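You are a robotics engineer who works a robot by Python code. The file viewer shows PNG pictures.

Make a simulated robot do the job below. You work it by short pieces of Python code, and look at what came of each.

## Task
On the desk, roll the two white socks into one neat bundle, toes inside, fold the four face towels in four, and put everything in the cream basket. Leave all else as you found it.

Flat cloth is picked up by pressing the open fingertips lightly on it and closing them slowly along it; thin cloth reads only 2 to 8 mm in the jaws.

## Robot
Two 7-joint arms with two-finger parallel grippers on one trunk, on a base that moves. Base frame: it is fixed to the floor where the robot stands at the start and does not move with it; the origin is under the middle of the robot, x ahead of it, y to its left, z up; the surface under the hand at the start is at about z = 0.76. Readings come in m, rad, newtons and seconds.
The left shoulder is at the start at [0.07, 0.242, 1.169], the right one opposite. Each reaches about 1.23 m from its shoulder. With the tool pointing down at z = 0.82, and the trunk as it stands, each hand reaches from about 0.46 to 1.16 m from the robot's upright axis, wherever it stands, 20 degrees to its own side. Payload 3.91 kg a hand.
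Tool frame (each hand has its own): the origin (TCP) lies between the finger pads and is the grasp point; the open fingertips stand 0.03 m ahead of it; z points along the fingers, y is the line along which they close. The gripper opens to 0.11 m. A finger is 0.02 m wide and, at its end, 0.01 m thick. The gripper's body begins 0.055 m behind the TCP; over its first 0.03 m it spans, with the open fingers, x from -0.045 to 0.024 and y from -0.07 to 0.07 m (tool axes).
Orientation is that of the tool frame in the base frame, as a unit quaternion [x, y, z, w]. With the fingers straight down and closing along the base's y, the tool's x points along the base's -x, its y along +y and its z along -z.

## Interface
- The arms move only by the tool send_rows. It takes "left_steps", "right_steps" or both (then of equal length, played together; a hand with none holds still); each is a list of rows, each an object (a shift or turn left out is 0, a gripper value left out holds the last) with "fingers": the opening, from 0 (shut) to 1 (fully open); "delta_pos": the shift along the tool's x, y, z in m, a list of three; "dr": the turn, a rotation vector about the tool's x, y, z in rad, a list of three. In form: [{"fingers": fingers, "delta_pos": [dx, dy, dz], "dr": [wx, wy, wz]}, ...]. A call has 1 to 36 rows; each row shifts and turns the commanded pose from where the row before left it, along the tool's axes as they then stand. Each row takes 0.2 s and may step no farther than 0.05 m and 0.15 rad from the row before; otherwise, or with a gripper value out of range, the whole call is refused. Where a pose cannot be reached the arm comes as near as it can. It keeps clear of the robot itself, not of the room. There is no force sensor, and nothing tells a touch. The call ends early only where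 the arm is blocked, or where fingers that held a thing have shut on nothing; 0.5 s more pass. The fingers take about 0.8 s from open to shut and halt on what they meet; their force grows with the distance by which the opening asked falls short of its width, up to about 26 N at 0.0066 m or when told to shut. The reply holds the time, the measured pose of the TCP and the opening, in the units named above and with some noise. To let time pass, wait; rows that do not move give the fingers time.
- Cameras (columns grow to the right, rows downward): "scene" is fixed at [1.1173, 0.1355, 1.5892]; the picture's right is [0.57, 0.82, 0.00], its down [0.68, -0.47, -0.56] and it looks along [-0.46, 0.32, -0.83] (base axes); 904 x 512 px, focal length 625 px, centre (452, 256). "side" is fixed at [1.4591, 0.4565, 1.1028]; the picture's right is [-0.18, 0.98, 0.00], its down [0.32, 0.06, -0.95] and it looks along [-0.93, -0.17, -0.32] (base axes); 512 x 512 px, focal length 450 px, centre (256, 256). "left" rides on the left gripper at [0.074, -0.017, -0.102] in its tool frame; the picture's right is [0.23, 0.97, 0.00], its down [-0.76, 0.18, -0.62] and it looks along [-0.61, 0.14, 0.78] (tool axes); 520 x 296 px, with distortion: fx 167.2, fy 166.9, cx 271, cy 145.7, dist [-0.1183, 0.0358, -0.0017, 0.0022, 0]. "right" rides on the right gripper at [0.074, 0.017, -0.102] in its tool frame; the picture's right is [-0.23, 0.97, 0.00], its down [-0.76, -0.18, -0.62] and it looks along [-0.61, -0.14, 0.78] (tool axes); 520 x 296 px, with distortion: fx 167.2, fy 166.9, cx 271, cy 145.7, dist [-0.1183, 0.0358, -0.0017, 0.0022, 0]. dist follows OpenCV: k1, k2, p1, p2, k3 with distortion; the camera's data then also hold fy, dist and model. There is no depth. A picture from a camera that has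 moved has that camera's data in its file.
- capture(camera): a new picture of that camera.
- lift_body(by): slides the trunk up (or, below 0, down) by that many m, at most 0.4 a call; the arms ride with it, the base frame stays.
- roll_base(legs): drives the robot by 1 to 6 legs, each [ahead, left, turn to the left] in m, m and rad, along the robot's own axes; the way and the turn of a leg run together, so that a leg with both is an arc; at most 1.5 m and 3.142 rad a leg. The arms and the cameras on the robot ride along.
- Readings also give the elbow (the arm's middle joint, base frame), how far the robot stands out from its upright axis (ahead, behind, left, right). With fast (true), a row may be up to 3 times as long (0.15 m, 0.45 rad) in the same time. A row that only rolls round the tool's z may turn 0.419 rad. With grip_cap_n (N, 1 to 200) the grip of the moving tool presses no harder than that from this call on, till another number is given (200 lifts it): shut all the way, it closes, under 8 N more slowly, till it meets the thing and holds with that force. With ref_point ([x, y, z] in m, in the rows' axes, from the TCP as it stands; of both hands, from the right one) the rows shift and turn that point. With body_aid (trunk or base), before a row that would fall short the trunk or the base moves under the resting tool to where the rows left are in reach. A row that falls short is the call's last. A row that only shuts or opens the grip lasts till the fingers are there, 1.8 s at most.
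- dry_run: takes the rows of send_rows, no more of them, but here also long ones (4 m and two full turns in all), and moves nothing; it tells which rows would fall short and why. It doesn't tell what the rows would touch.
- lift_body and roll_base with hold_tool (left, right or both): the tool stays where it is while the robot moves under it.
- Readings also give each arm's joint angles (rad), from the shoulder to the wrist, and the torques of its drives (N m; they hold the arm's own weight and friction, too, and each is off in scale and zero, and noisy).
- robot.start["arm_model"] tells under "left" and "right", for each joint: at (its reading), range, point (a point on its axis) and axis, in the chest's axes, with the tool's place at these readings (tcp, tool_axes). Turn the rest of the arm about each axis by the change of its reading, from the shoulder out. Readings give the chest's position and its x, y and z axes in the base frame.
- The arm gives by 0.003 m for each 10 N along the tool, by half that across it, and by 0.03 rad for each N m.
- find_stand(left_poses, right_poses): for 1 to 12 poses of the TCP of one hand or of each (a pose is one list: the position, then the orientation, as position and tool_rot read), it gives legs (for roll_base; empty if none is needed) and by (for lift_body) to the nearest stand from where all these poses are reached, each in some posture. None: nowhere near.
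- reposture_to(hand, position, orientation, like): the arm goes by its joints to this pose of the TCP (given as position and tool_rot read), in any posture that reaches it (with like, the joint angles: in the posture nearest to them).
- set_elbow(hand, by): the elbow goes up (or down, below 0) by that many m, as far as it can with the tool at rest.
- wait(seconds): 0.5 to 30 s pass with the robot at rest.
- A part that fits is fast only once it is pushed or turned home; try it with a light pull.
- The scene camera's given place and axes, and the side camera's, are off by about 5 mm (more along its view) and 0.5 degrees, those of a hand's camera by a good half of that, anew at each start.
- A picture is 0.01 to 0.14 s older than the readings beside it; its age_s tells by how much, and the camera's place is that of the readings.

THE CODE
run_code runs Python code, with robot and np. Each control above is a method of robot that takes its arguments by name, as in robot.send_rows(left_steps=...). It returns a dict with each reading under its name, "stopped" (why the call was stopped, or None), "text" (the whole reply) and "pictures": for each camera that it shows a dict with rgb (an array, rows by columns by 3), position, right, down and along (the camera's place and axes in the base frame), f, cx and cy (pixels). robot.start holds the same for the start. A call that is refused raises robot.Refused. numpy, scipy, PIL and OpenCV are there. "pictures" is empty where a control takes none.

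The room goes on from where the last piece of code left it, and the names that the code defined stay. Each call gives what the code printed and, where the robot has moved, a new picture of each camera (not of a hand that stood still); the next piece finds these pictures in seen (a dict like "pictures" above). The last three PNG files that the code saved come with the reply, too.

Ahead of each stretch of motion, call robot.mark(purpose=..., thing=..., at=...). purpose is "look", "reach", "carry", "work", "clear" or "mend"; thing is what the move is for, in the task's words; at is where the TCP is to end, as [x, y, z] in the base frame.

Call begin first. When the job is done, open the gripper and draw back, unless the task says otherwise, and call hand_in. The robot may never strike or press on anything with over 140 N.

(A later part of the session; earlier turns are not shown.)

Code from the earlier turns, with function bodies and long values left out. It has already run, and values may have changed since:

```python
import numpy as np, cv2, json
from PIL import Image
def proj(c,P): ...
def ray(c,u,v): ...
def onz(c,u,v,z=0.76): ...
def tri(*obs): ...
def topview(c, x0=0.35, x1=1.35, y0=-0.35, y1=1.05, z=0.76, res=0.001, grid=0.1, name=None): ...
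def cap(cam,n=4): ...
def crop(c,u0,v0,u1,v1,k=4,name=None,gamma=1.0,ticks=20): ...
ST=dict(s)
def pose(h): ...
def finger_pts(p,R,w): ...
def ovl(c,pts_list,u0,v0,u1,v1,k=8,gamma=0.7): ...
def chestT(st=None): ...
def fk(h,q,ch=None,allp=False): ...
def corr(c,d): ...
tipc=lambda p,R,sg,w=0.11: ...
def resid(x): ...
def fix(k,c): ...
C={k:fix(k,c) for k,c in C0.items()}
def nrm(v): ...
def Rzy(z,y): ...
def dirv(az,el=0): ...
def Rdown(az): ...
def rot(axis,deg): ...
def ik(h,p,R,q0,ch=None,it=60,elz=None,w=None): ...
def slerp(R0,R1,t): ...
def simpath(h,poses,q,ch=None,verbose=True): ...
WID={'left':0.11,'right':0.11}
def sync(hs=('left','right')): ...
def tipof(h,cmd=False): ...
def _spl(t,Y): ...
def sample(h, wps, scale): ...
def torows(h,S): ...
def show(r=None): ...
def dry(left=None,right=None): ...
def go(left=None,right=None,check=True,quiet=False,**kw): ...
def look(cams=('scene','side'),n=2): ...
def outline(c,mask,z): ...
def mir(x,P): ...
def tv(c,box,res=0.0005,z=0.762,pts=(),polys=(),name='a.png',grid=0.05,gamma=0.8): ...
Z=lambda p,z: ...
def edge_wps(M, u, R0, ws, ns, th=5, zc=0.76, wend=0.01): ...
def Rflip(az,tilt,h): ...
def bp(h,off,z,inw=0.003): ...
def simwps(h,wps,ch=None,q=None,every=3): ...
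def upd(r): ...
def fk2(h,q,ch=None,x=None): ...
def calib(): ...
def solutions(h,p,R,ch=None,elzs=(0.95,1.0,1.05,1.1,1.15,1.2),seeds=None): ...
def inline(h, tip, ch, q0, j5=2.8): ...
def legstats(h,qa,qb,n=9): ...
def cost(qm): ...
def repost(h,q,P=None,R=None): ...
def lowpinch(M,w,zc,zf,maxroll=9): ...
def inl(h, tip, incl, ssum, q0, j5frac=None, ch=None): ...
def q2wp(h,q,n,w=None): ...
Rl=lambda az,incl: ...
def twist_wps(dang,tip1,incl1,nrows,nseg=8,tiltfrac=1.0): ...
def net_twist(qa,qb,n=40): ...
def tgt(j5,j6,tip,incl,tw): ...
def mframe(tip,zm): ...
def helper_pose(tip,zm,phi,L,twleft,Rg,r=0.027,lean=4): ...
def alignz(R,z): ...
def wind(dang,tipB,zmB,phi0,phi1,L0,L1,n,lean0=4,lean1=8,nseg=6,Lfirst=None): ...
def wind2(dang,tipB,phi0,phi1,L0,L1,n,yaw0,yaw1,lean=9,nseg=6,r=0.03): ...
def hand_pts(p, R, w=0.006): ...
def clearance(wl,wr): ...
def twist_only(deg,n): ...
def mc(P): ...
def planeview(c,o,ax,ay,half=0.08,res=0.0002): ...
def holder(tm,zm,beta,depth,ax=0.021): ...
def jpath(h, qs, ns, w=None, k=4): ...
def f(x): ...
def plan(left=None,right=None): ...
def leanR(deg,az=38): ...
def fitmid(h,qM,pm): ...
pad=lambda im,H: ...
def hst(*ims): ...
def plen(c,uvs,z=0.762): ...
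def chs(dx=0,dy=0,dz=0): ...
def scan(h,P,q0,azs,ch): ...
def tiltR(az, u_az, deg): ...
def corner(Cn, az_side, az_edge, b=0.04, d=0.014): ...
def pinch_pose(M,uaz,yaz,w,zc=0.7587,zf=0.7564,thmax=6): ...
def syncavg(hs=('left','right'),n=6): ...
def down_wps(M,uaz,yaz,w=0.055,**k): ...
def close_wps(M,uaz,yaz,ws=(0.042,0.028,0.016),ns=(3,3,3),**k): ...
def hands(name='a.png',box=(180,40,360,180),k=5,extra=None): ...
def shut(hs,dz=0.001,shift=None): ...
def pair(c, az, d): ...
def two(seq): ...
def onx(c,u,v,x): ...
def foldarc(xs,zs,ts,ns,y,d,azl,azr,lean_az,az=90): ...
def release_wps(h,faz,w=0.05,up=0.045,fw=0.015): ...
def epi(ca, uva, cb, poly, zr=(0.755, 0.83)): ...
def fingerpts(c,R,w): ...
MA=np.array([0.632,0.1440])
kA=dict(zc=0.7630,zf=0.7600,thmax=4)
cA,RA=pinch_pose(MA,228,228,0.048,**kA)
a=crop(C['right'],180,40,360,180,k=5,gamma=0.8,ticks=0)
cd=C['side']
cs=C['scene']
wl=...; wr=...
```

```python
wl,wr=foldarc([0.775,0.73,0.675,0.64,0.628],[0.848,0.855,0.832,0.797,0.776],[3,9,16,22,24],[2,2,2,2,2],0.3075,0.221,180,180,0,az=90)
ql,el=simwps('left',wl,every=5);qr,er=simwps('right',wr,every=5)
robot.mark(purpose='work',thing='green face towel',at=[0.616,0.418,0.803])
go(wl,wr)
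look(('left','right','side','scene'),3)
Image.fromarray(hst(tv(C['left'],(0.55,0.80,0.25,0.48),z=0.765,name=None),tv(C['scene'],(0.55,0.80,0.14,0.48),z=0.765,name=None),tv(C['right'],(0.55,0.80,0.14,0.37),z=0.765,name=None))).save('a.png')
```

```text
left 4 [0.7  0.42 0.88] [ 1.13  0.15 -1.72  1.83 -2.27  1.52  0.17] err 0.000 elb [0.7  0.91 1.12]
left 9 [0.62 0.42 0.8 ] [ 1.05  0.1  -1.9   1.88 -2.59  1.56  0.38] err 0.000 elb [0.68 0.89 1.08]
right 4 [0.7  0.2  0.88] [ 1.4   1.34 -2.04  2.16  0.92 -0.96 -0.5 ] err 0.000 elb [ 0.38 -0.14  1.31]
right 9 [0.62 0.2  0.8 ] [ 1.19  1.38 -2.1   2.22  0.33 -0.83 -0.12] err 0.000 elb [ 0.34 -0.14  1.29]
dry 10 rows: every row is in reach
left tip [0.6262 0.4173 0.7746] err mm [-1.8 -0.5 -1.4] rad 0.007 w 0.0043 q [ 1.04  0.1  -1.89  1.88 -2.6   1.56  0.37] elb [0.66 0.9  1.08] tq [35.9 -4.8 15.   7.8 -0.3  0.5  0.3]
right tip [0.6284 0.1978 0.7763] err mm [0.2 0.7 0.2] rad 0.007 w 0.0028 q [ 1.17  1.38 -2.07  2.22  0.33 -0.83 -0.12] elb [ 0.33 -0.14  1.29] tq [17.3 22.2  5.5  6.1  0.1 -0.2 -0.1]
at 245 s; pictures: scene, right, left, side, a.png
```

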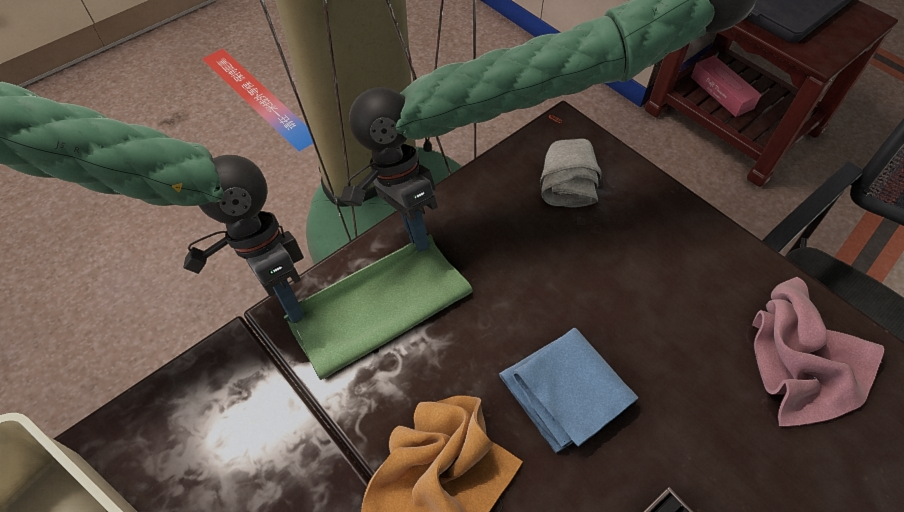

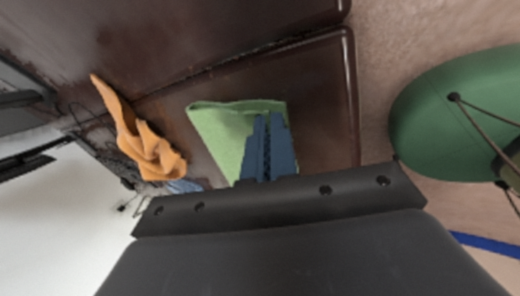

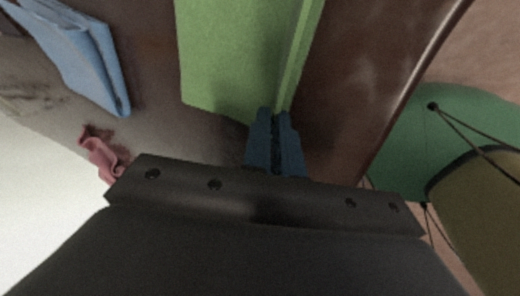

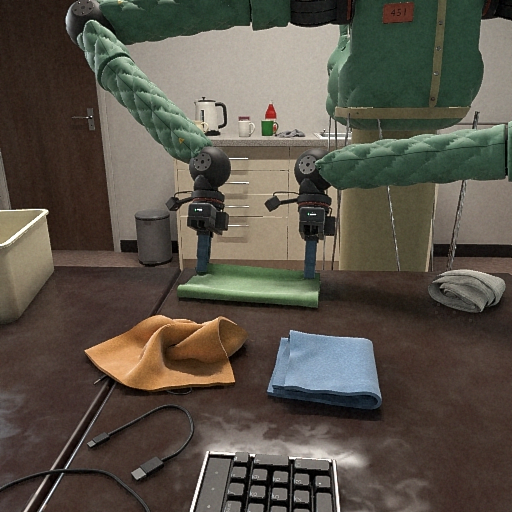

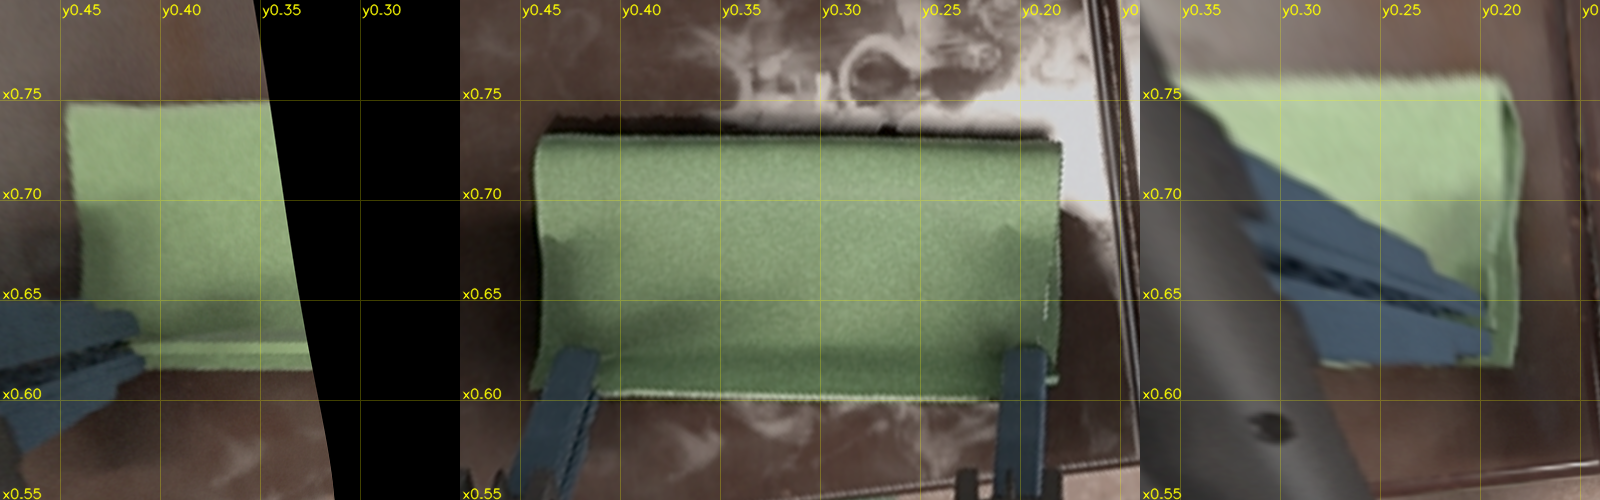

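```python
robot.mark(purpose='clear',thing='green face towel',at=[0.6,0.42,0.85])
WID['left']=0.012;WID['right']=0.012
go(release_wps('left',180,w=0.04,up=0.04,fw=0.008),release_wps('right',180,w=0.04,up=0.04,fw=0.008))
look(('left','right','side','scene'),3)
Image.fromarray(hst(tv(C['left'],(0.55,0.80,0.25,0.48),z=0.768,name=None),tv(C['scene'],(0.55,0.80,0.14,0.48),z=0.768,name=None),tv(C['right'],(0.55,0.80,0.14,0.37),z=0.768,name=None))).save('a.png')
```

```text
dry 6 rows: every row is in reach
left tip [0.6026 0.4184 0.8262] err mm [-1.2  0.4 -1.1] rad 0.005 w 0.04 q [ 1.07  0.1  -1.86  1.98 -2.56  1.66  0.4 ] elb [0.67 0.89 1.09] tq [34.7 -7.2 15.8  7.6 -0.5  0.1  0.4]
right tip [0.6031 0.1968 0.8271] err mm [ 0.1 -0.3 -0.5] rad 0.006 w 0.0396 q [ 1.19  1.48 -2.04  2.33  0.39 -0.87 -0.2 ] elb [ 0.28 -0.15  1.31] tq [14.5 19.2  4.8  7.8 -0.   0.2 -0.1]
at 246 s; pictures: scene, right, left, side, a.png
```

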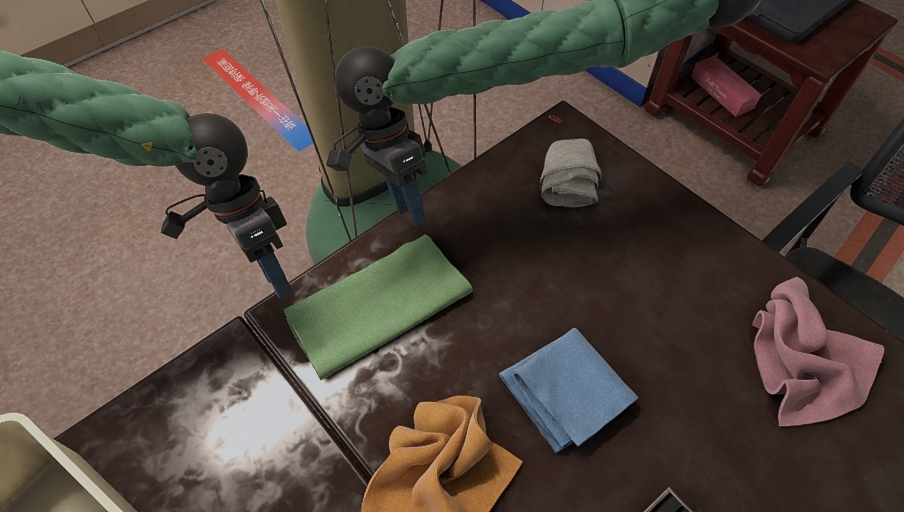

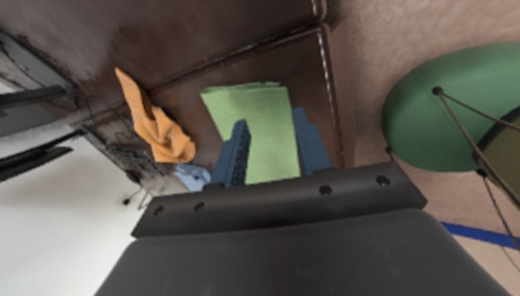

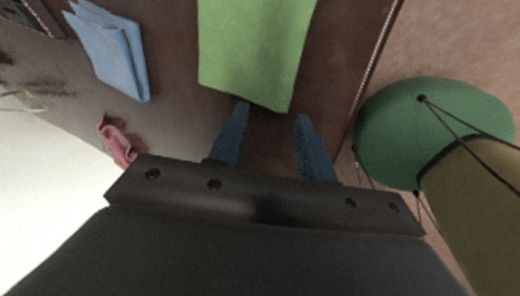

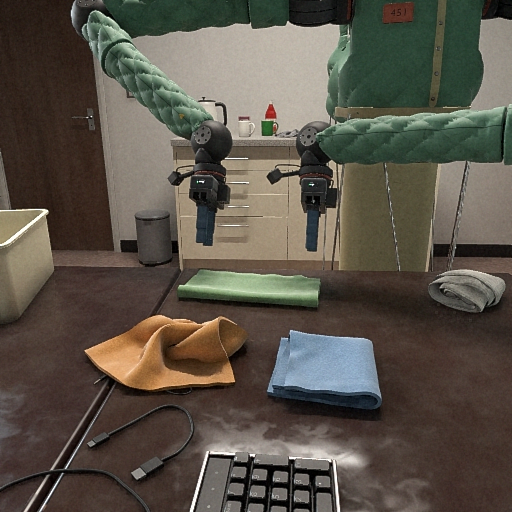

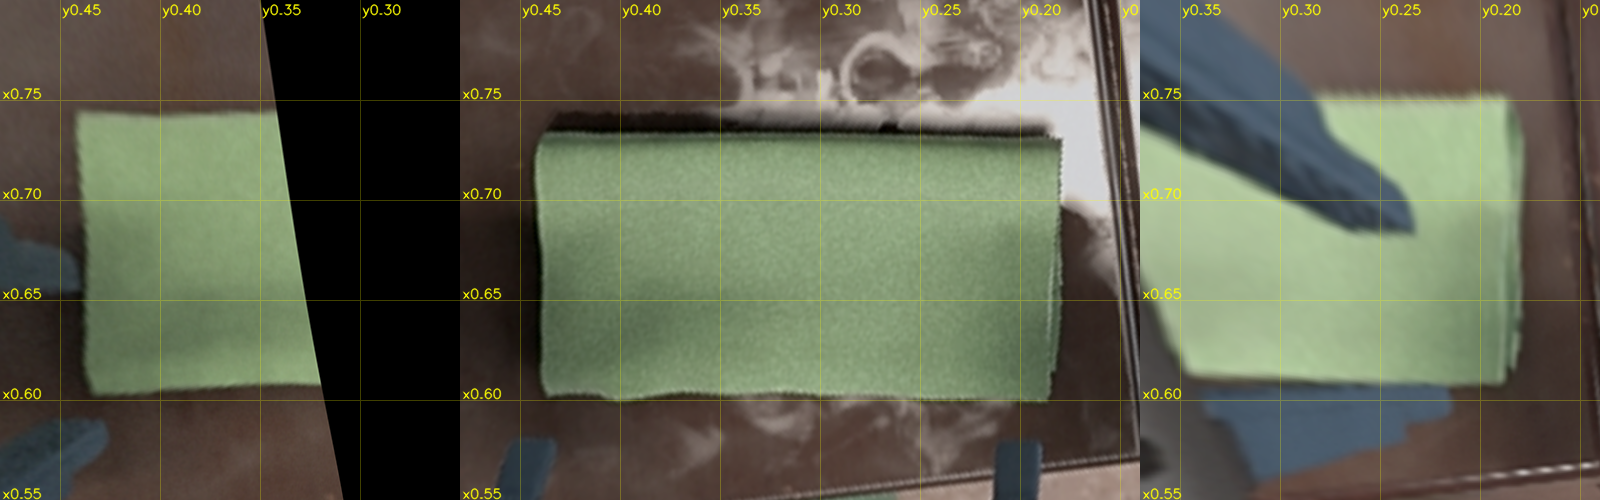

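```python
print(tri((C['right'],116,66.5),(C['side'],83.5,350)))
sync()
M2=np.array([0.669,0.440-0.042]);k2=dict(zc=0.7685,zf=0.7555,thmax=15)
c2,R2=pinch_pose(M2,90,90,0.058,**k2)
wl=[(9,c2+[0,0,0.03],R2,0.058),(3,c2+[0,0,0.002],R2,0.058)]
wr=[(5,(0.74,0.14,0.875),Rdown(170),0.055),(7,(0.93,0.105,0.83),Rdown(145),0.055)]
print(clearance(wl,wr));simwps('left',wl,every=4);simwps('right',wr,every=4)
robot.mark(purpose='reach',thing='green face towel',at=[float(a) for a in c2+[0,0,0.03]])
go(wl,wr)
look(('left','right','side','scene'),3)
Image.fromarray(hst(crop(C['left'],150,20,390,190,k=4,gamma=0.8,ticks=0),crop(C['side'],250,230,370,320,k=7,gamma=0.7))).save('a.png')
crop(C['right'],100,0,440,200,k=4,gamma=0.8,name='b.png')
```

```text
(array([0.94633234, 0.11438719, 0.76848539]), array([0.0009, 0.0009]))
[0.086 0.12  0.16  0.197 0.214 0.22  0.229 0.241 0.256 0.272 0.289 0.301]
left 3 [0.63 0.43 0.84] [ 1.25  0.15 -1.97  1.96 -2.38  1.23 -0.32] err 0.000 elb [0.72 0.92 1.18]
left 7 [0.67 0.43 0.83] [ 1.41  0.12 -2.1   1.83 -1.98  0.91 -1.23] err 0.000 elb [0.74 0.9  1.25]
left 11 [0.67 0.43 0.79] [ 1.38  0.1  -2.12  1.78 -1.98  0.88 -1.3 ] err 0.000 elb [0.74 0.89 1.24]
right 3 [0.71 0.15 0.9 ] [ 1.39  1.37 -1.93  2.08  1.18 -1.07 -0.6 ] err 0.000 elb [ 0.36 -0.14  1.32]
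right 7 [0.83 0.12 0.89] [ 1.41  1.19 -1.89  1.75  1.41 -1.12 -0.56] err 0.000 elb [ 0.45 -0.11  1.3 ]
right 11 [0.93 0.1  0.86] [ 1.37  1.03 -1.86  1.46  1.5  -1.09 -0.49] err 0.000 elb [ 0.52 -0.06  1.28]
dry 16 rows: every row is in reach
left tip [0.6694 0.4262 0.767 ] err mm [ 0.3 -0.8  2.1] rad 0.003 w 0.0589 q [ 1.37  0.11 -2.11  1.78 -1.99  0.9  -1.3 ] elb [0.73 0.9  1.23] tq [41.4 -4.1 13.1  2.6  0.2 -0.2  0.2]
right tip [0.9303 0.1059 0.8311] err mm [0.2 1.1 1.1] rad 0.008 w 0.0536 q [ 1.39  1.03 -1.89  1.47  1.5  -1.08 -0.48] elb [ 0.51 -0.06  1.3 ] tq [38.1 11.3 10.7 -2.5  0.3  0.2  0.1]
at 250 s; pictures: scene, right, left, side, a.png, b.png
```

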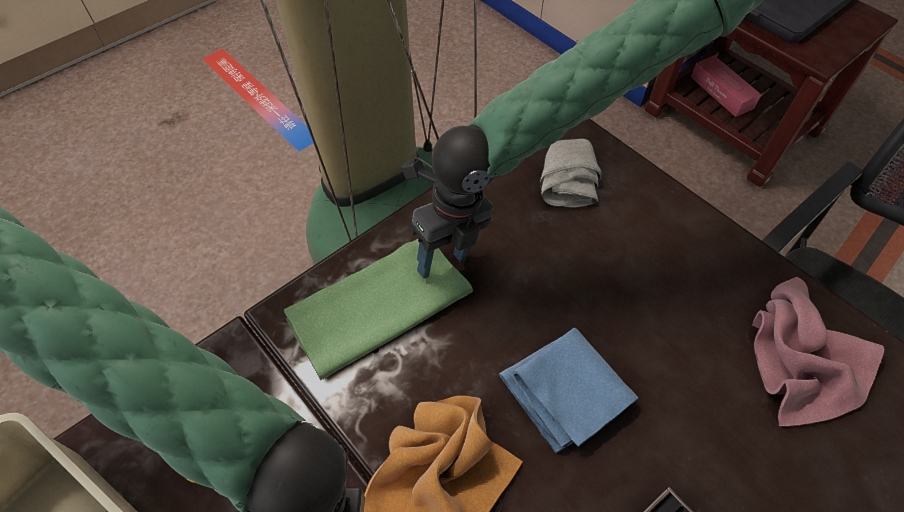

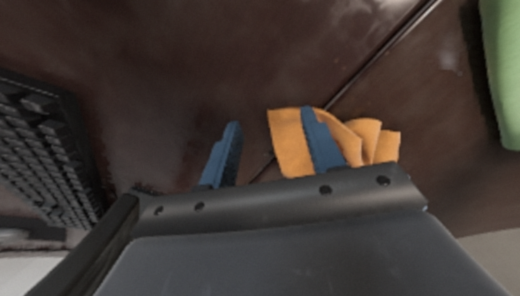

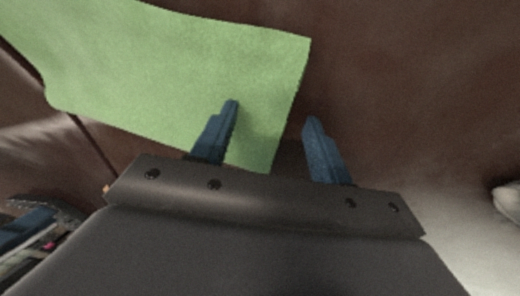

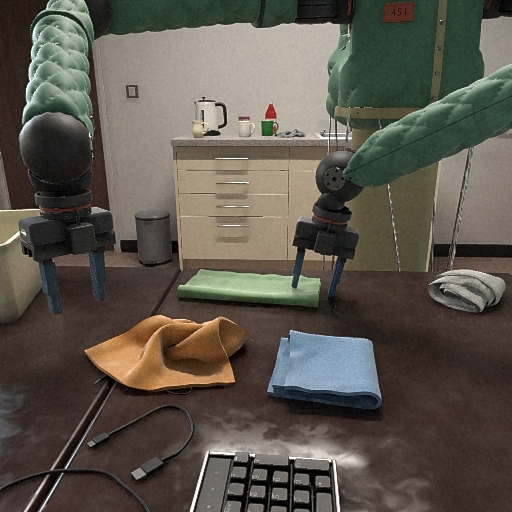

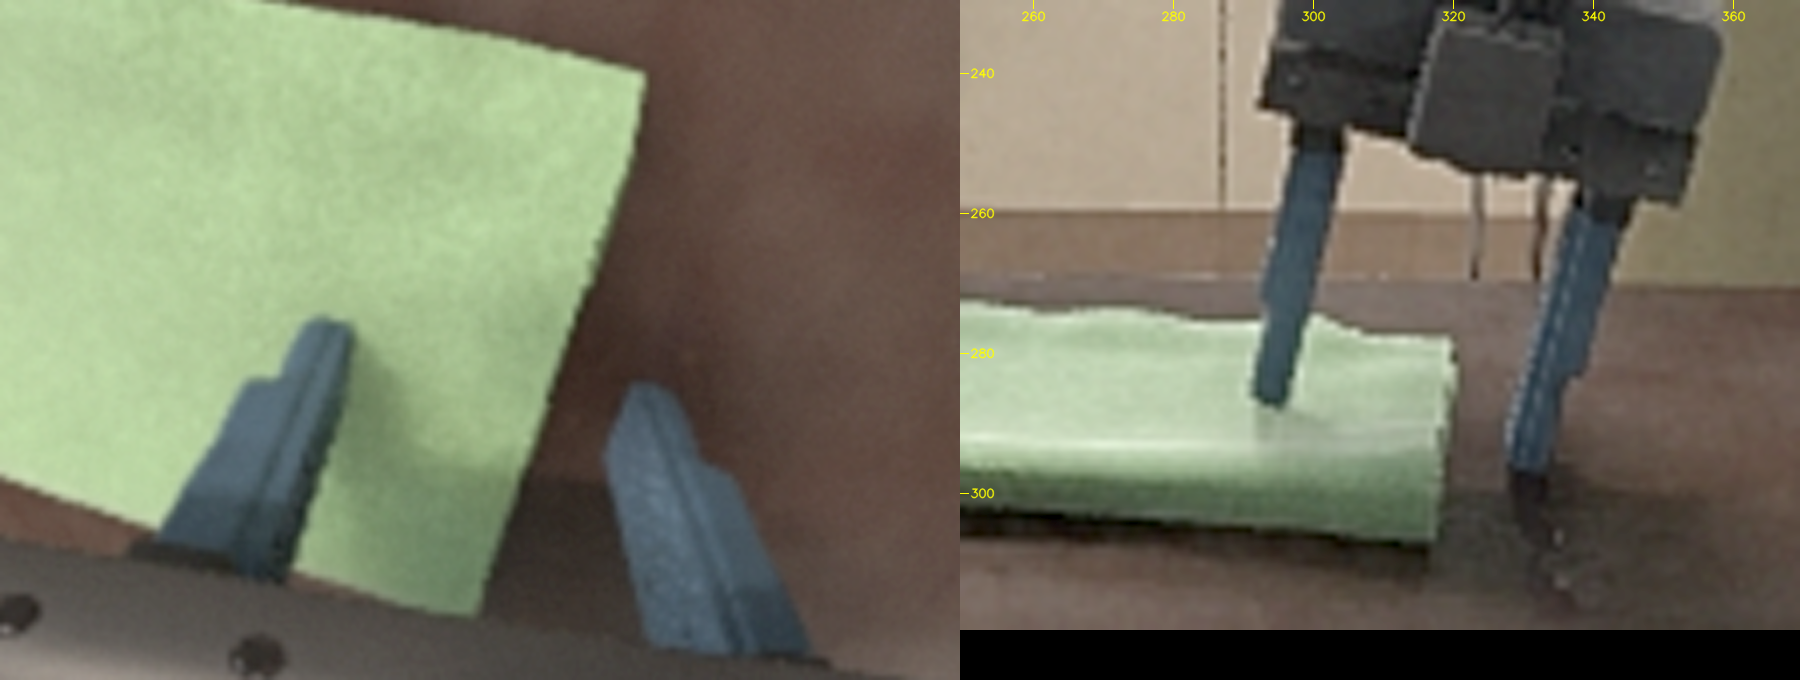

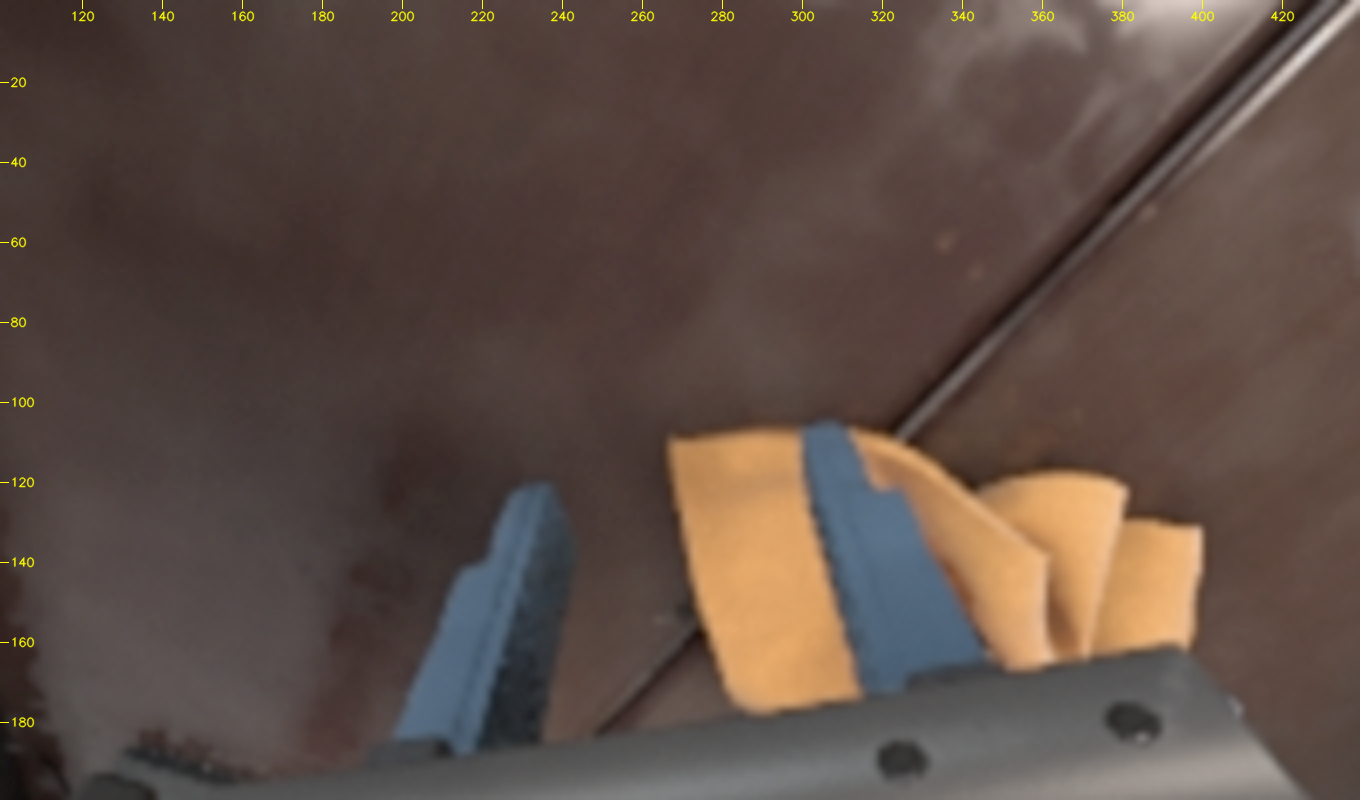

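```python
CO=dict(C)
k2=dict(zc=0.768,zf=0.7548,thmax=15)
wl=close_wps(M2,90,90,ws=(0.055,0.043,0.031,0.020),ns=(2,3,3,3),**k2)
try: go(wl,None)
except RuntimeError as e: print(e)
shut(('left',),dz=0.0,shift={'left':-0.005*dirv(90)})
look(('left','side'),2)
Image.fromarray(hst(crop(C['left'],150,20,390,190,k=4,gamma=0.8,ticks=0),crop(C['side'],250,230,370,320,k=7,gamma=0.7))).save('a.png')
def arc2(x,y0,y1,tend=28):
    # y0: tip now, y1: final tip
    m=(y0+y1)/2;L=y0-y1
    return [(2,(x,y0-0.013,0.80),tiltR(90,90,-10),None),(3,(x,y0-0.33*L,0.840),tiltR(90,90,0),None),(2,(x,m-0.01,0.848),tiltR(90,90,9),None),
            (2,(x,y1+0.043,0.834),tiltR(90,90,tend*0.62),None),(2,(x,y1+0.012,0.808),tiltR(90,90,tend*0.88),None),(2,(x,y1,0.790),tiltR(90,90,tend),None)]
wl=arc2(0.669,tipof('left')[1],0.183+0.033)
q,e=simwps('left',wl,every=3);print(e)
```

```text
dry 11 rows: every row is in reach
left tip [0.6696 0.4073 0.7652] err mm [ 0.7 -0.7 -0.2] rad 0.003 w 0.0185 q [ 1.34  0.12 -2.09  1.77 -2.03  0.85 -1.3 ] elb [0.72 0.9  1.22] tq [43.2 -2.8 15.1  3.6 -0.2 -0.4  0.6]
right tip [0.9305 0.1058 0.831 ] err mm [0.4 1.  1. ] rad 0.009 w 0.0536 q [ 1.39  1.03 -1.9   1.47  1.5  -1.08 -0.48] elb [ 0.51 -0.06  1.3 ] tq [40.1 13.1 10.6 -0.7  0.3  0.2  0. ]
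left tip [0.6693 0.4022 0.7659] err mm [ 0.3 -0.7  0.4] rad 0.005 w 0.009 q [ 1.34  0.11 -2.08  1.76 -2.03  0.85 -1.29] elb [0.72 0.9  1.22] tq [42.6 -3.5 16.2  3.2 -0.2 -0.2  0.4]
right tip [0.9305 0.106  0.8311] err mm [0.4 1.2 1.1] rad 0.009 w 0.0536 q [ 1.39  1.03 -1.9   1.47  1.5  -1.08 -0.48] elb [ 0.51 -0.06  1.3 ] tq [39.2 11.6 10.4 -2.6  0.4  0.3 -0. ]
left 2 [0.67 0.38 0.85] [ 1.42  0.01 -2.05  1.75 -1.87  1.01 -1.3 ] err 0.000 elb [0.75 0.84 1.26]
left 5 [0.67 0.32 0.88] [ 1.46 -0.16 -2.03  1.59 -1.69  1.21 -1.34] err 0.000 elb [0.74 0.75 1.28]
left 8 [0.67 0.25 0.86] [ 1.42 -0.38 -2.06  1.31 -1.56  1.41 -1.43] err 0.000 elb [0.7  0.64 1.27]
left 11 [0.67 0.21 0.82] [ 1.03 -0.4  -1.74  1.05 -2.04  1.86 -1.57] err 0.036 elb [0.63 0.63 1.1 ]
left 12 [0.67 0.2  0.82] [ 0.93 -0.4  -1.64  0.98 -2.19  1.93 -1.61] err 0.074 elb [0.6  0.62 1.06]
0.0742831446738482
at 254 s; pictures: scene, left, side, a.png
```

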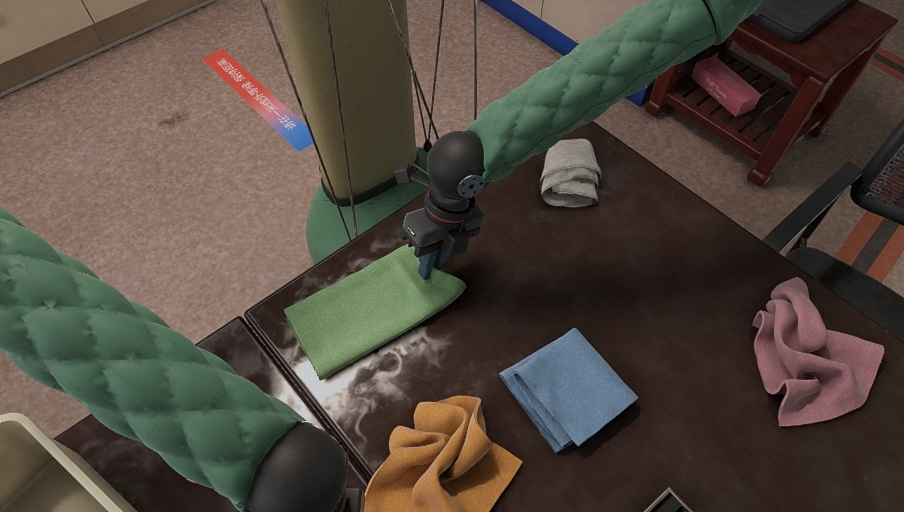

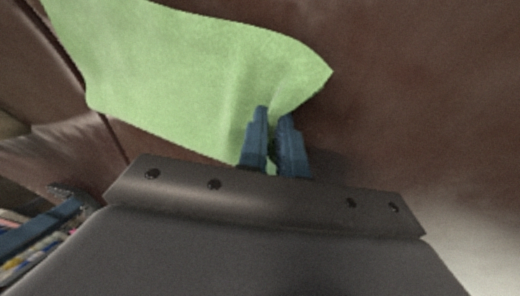

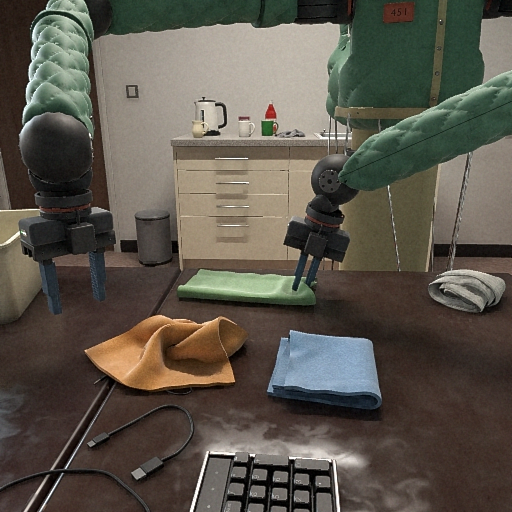

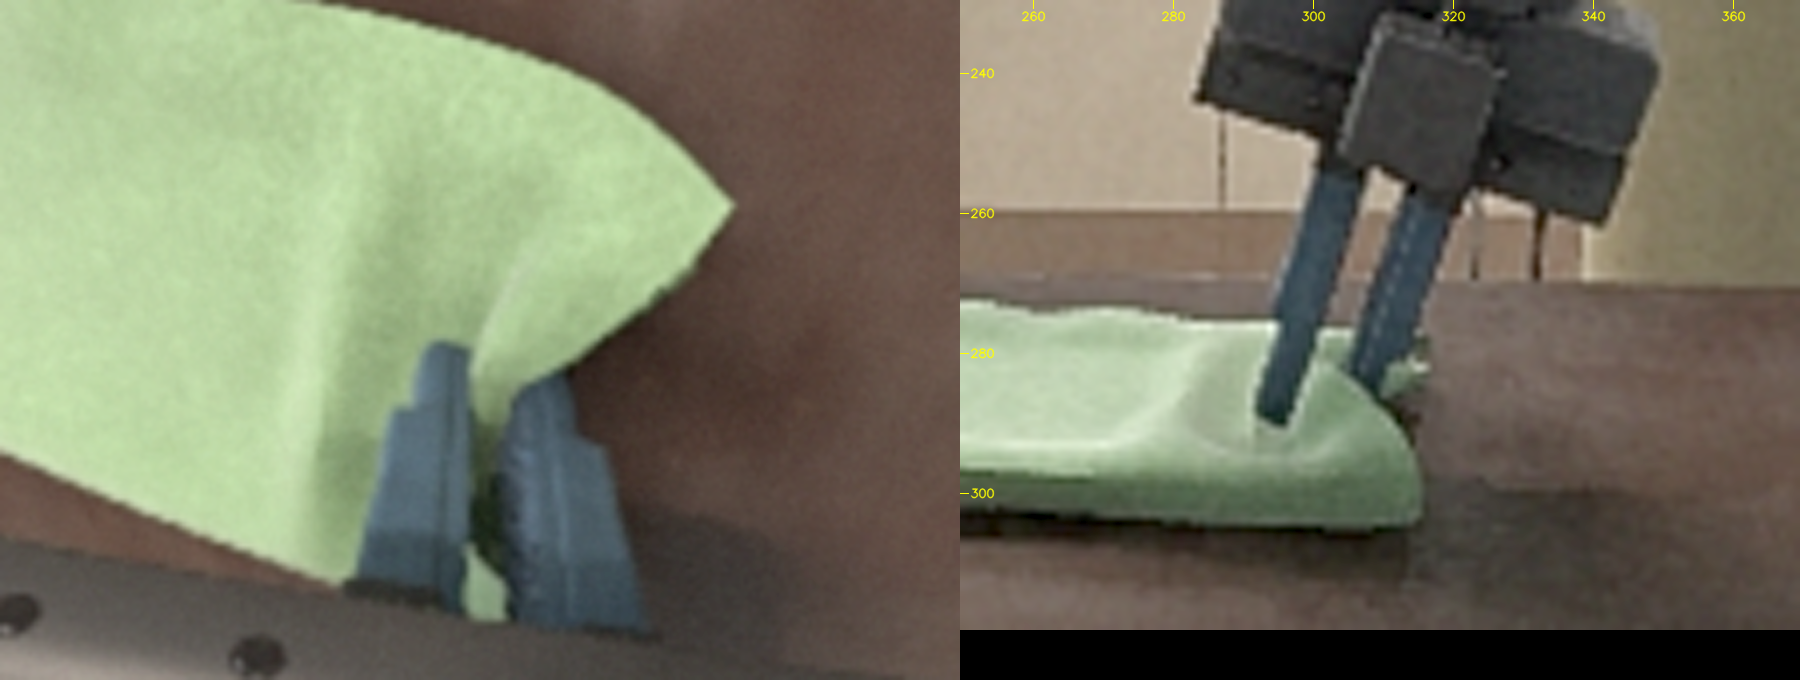

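```python
q0=np.array(ST['left_joint angles'])
for y,z,t in[(0.216,0.79,28),(0.216,0.79,20),(0.216,0.79,14),(0.216,0.79,8),(0.19,0.80,14),(0.19,0.80,8),(0.18,0.84,0),(0.18,0.84,8)]:
    R=tiltR(90,90,t);best=None
    for elz in(1.0,1.1,1.2,1.3):
        q,e,el=ik('left',np.array([0.669,y,z])-0.03*R[:,2],R,q0,None,it=200,elz=elz)
        q,e,el=ik('left',np.array([0.669,y,z])-0.03*R[:,2],R,q,None,it=100)
        print(y,t,elz,np.round(q,2),'%.3f'%e)
for t in(20,14):
    wl=arc2(0.669,tipof('left')[1],0.216,t);dry(wl,None)
```

```text
0.216 28 1.0 [ 0.8  -0.4  -1.45  0.98 -2.46  2.01 -1.7 ] 0.075
0.216 28 1.1 [ 0.99 -0.4  -1.72  0.99 -2.07  1.91 -1.56] 0.085
0.216 28 1.2 [ 0.94 -0.4  -1.65  0.98 -2.17  1.93 -1.6 ] 0.077
0.216 28 1.3 [ 0.82 -0.4  -1.47  0.98 -2.42  2.01 -1.69] 0.076
0.216 20 1.0 [ 0.73 -0.4  -1.36  1.09 -2.59  1.96 -1.8 ] 0.000
0.216 20 1.1 [ 1.03 -0.39 -1.73  1.09 -2.06  1.75 -1.59] 0.000
0.216 20 1.2 [ 1.07 -0.4  -1.78  1.09 -1.99  1.7  -1.57] 0.000
0.216 20 1.3 [ 1.07 -0.4  -1.78  1.09 -1.99  1.7  -1.57] 0.000
0.216 14 1.0 [ 0.76 -0.35 -1.38  1.17 -2.51  1.88 -1.76] 0.000
0.216 14 1.1 [ 1.04 -0.34 -1.72  1.17 -2.05  1.66 -1.56] 0.000
0.216 14 1.2 [ 1.25 -0.4  -1.98  1.17 -1.73  1.44 -1.49] 0.000
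0.216 14 1.3 [ 1.25 -0.4  -1.98  1.17 -1.73  1.44 -1.49] 0.000
0.216 8 1.0 [ 0.78 -0.3  -1.41  1.24 -2.45  1.78 -1.72] 0.000
0.216 8 1.1 [ 1.05 -0.3  -1.72  1.24 -2.05  1.56 -1.54] 0.000
0.216 8 1.2 [ 1.28 -0.36 -1.99  1.24 -1.73  1.33 -1.46] 0.000
0.216 8 1.3 [ 1.37 -0.4  -2.09  1.24 -1.61  1.23 -1.45] 0.000
0.19 14 1.0 [ 0.78 -0.4  -1.39  1.1  -2.5   1.86 -1.76] 0.000
0.19 14 1.1 [ 1.03 -0.39 -1.69  1.1  -2.08  1.68 -1.59] 0.000
0.19 14 1.2 [ 1.07 -0.4  -1.75  1.1  -2.    1.63 -1.57] 0.000
0.19 14 1.3 [ 1.07 -0.4  -1.75  1.1  -2.    1.63 -1.57] 0.000
0.19 8 1.0 [ 0.75 -0.36 -1.36  1.18 -2.51  1.8  -1.76] 0.000
0.19 8 1.1 [ 1.04 -0.35 -1.69  1.18 -2.07  1.58 -1.56] 0.000
0.19 8 1.2 [ 1.27 -0.4  -1.96  1.18 -1.74  1.36 -1.49] 0.000
0.19 8 1.3 [ 1.27 -0.4  -1.96  1.18 -1.74  1.36 -1.49] 0.000
0.18 0 1.0 [ 0.76 -0.32 -1.33  1.29 -2.47  1.75 -1.73] 0.000
0.18 0 1.1 [ 1.05 -0.29 -1.63  1.29 -2.09  1.53 -1.54] 0.000
0.18 0 1.2 [ 1.28 -0.33 -1.87  1.29 -1.8   1.3  -1.45] 0.000
0.18 0 1.3 [ 1.45 -0.4  -2.06  1.29 -1.57  1.11 -1.43] 0.000
0.18 8 1.0 [ 0.73 -0.39 -1.28  1.2  -2.58  1.88 -1.79] 0.000
0.18 8 1.1 [ 1.03 -0.36 -1.61  1.2  -2.11  1.66 -1.57] 0.000
0.18 8 1.2 [ 1.27 -0.39 -1.88  1.2  -1.77  1.44 -1.48] 0.000
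0.18 8 1.3 [ 1.29 -0.4  -1.9   1.2  -1.74  1.41 -1.48] 0.000
dry 13 rows: left hand would fall short: row 11, 12, 13 (row 11: the arm would meet the robot's body; short by 0.006 m and 0.017 rad; the last pose is in reach with the trunk moved by -0.15 m; with body_aid the robot looks for a place from which the rows are in reach)
dry 13 rows: every row is in reach
at 254 s; pictures: scene, side
```

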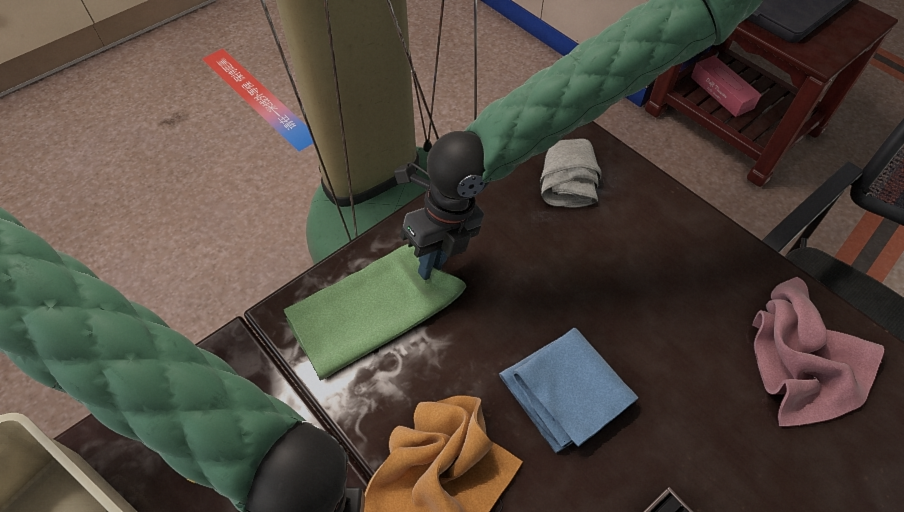

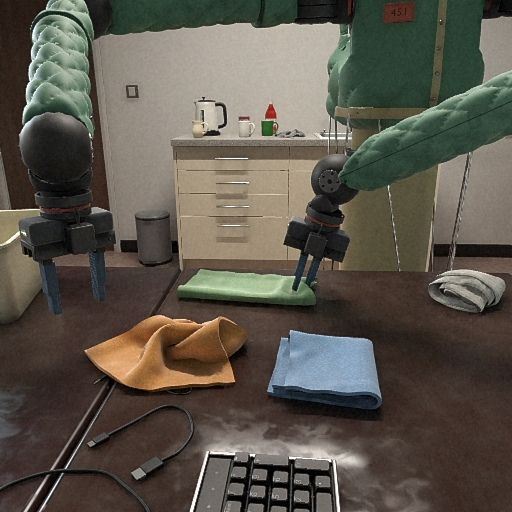

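```python
robot.mark(purpose='work',thing='green face towel',at=[0.669,0.21,0.82])
wl=arc2(0.669,tipof('left')[1],0.215,14)
wl[2]=(2,wl[2][1],tiltR(90,90,6),None)
go(wl,None)
look(('left','side','scene'),2)
Image.fromarray(hst(crop(C['left'],120,0,420,190,k=3,gamma=0.8,ticks=0),crop(C['side'],160,230,300,330,k=7,gamma=0.7))).save('a.png')
Image.fromarray(hst(tv(C['left'],(0.56,0.79,0.13,0.38),z=0.775,name=None),tv(C['scene'],(0.56,0.79,0.13,0.38),z=0.775,name=None))).save('b.png')
```

```text
dry 13 rows: every row is in reach
left tip [0.6698 0.2143 0.7909] err mm [ 0.8 -0.5  0.9] rad 0.004 w 0.0064 q [ 1.06 -0.34 -1.74  1.17 -2.03  1.64 -1.56] elb [0.63 0.66 1.11] tq [ 38.7 -17.2  13.8   6.1  -0.    0.1   0.3]
right tip [0.9305 0.1058 0.831 ] err mm [0.4 1.  1. ] rad 0.009 w 0.0536 q [ 1.4   1.03 -1.9   1.48  1.5  -1.09 -0.47] elb [ 0.51 -0.06  1.3 ] tq [39.  10.3 10.6 -1.6  0.4  0.2 -0. ]
at 258 s; pictures: scene, left, side, a.png, b.png
```

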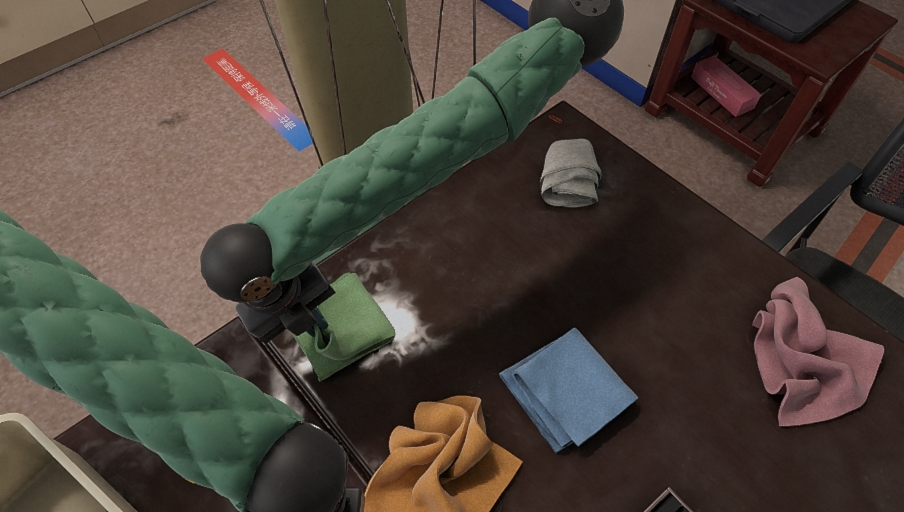

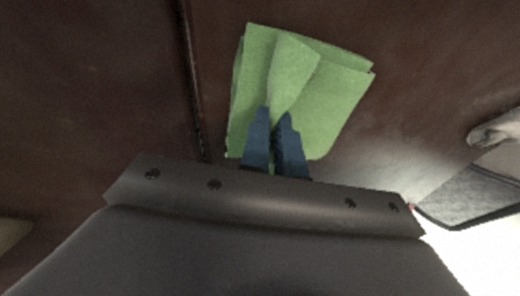

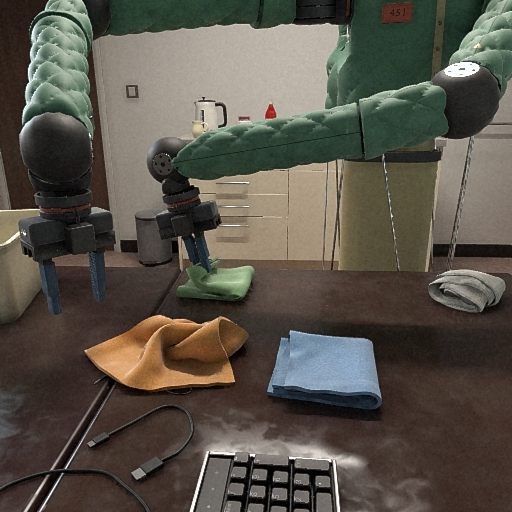

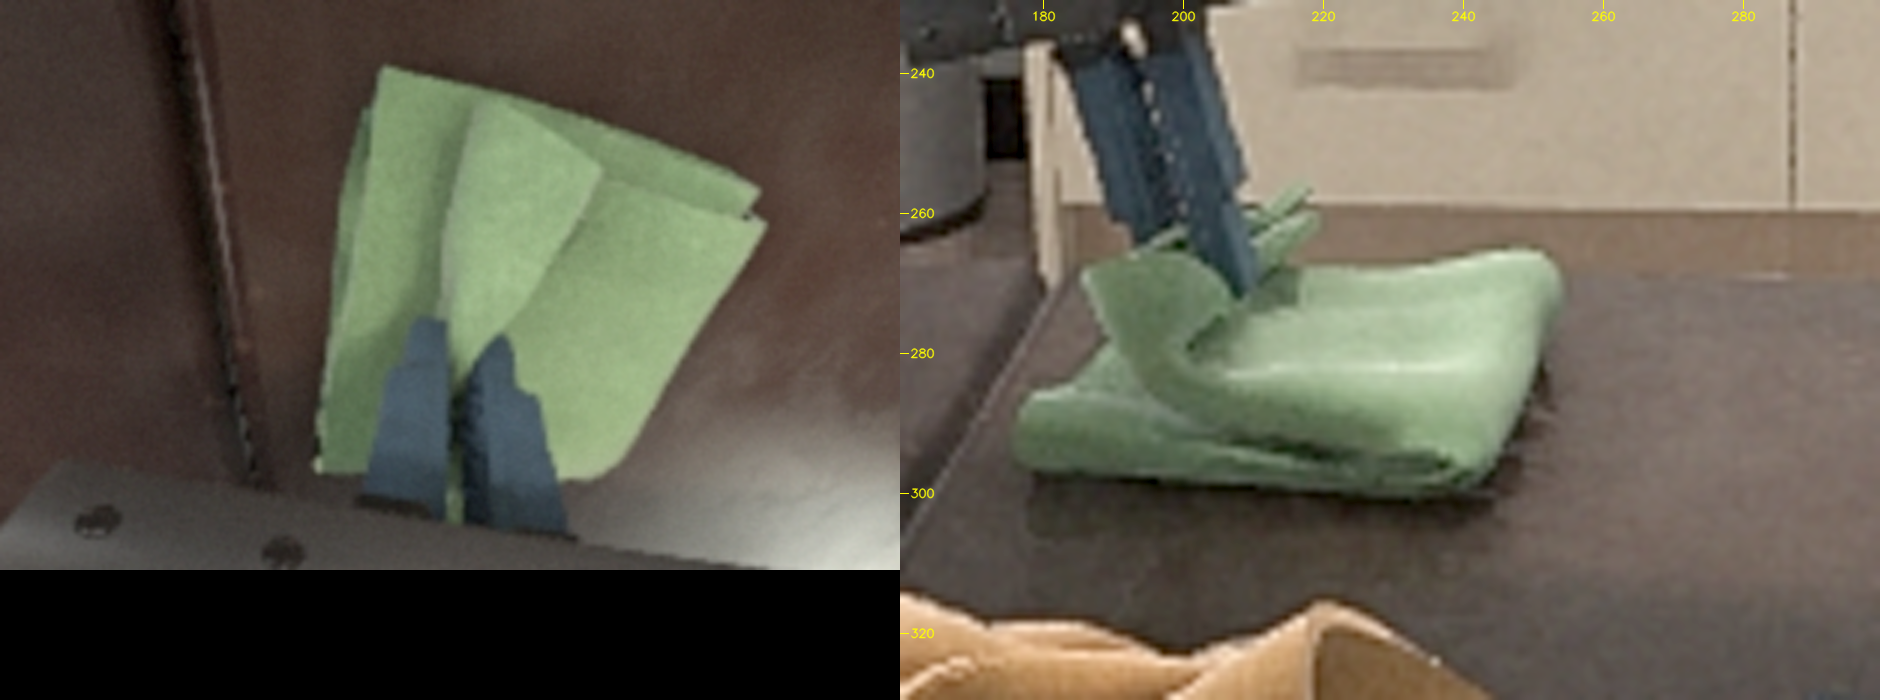

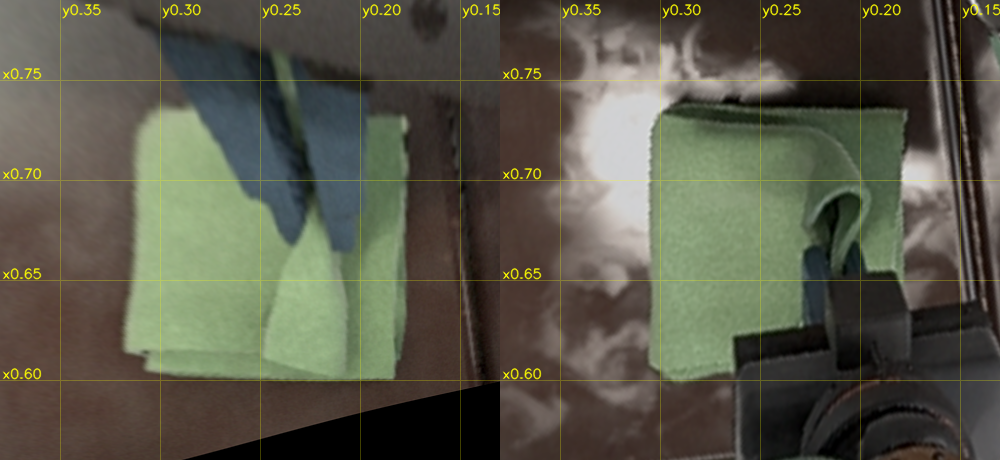

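```python
robot.mark(purpose='clear',thing='green face towel',at=[0.669,0.19,0.87])
WID['left']=0.012
p=tipof('left',True)
w=[(3,p+[0,-0.016,0.004],tiltR(90,90,10),0.05),(3,p+[0.003,-0.034,0.05],tiltR(90,90,2),0.05)]
go(w,None)
look(('left','side','scene'),2)
Image.fromarray(hst(crop(C['left'],120,0,420,190,k=3,gamma=0.8,ticks=0),crop(C['side'],160,230,300,330,k=7,gamma=0.7))).save('a.png')
Image.fromarray(hst(tv(C['left'],(0.56,0.79,0.13,0.38),z=0.775,name=None),tv(C['scene'],(0.56,0.79,0.13,0.38),z=0.775,name=None))).save('b.png')
```

```text
dry 6 rows: every row is in reach
left tip [0.6724 0.1802 0.841 ] err mm [ 0.4 -0.8  1. ] rad 0.002 w 0.05 q [ 1.09 -0.3  -1.66  1.28 -2.04  1.52 -1.53] elb [0.65 0.68 1.12] tq [ 39.2 -16.8  16.    5.9   0.1   0.1   0.5]
right tip [0.9305 0.1059 0.8309] err mm [0.4 1.1 0.9] rad 0.009 w 0.0536 q [ 1.4   1.03 -1.9   1.48  1.5  -1.09 -0.47] elb [ 0.51 -0.06  1.3 ] tq [38.4 11.7 11.  -1.8  0.3  0.2 -0.1]
at 260 s; pictures: scene, left, side, a.png, b.png
```

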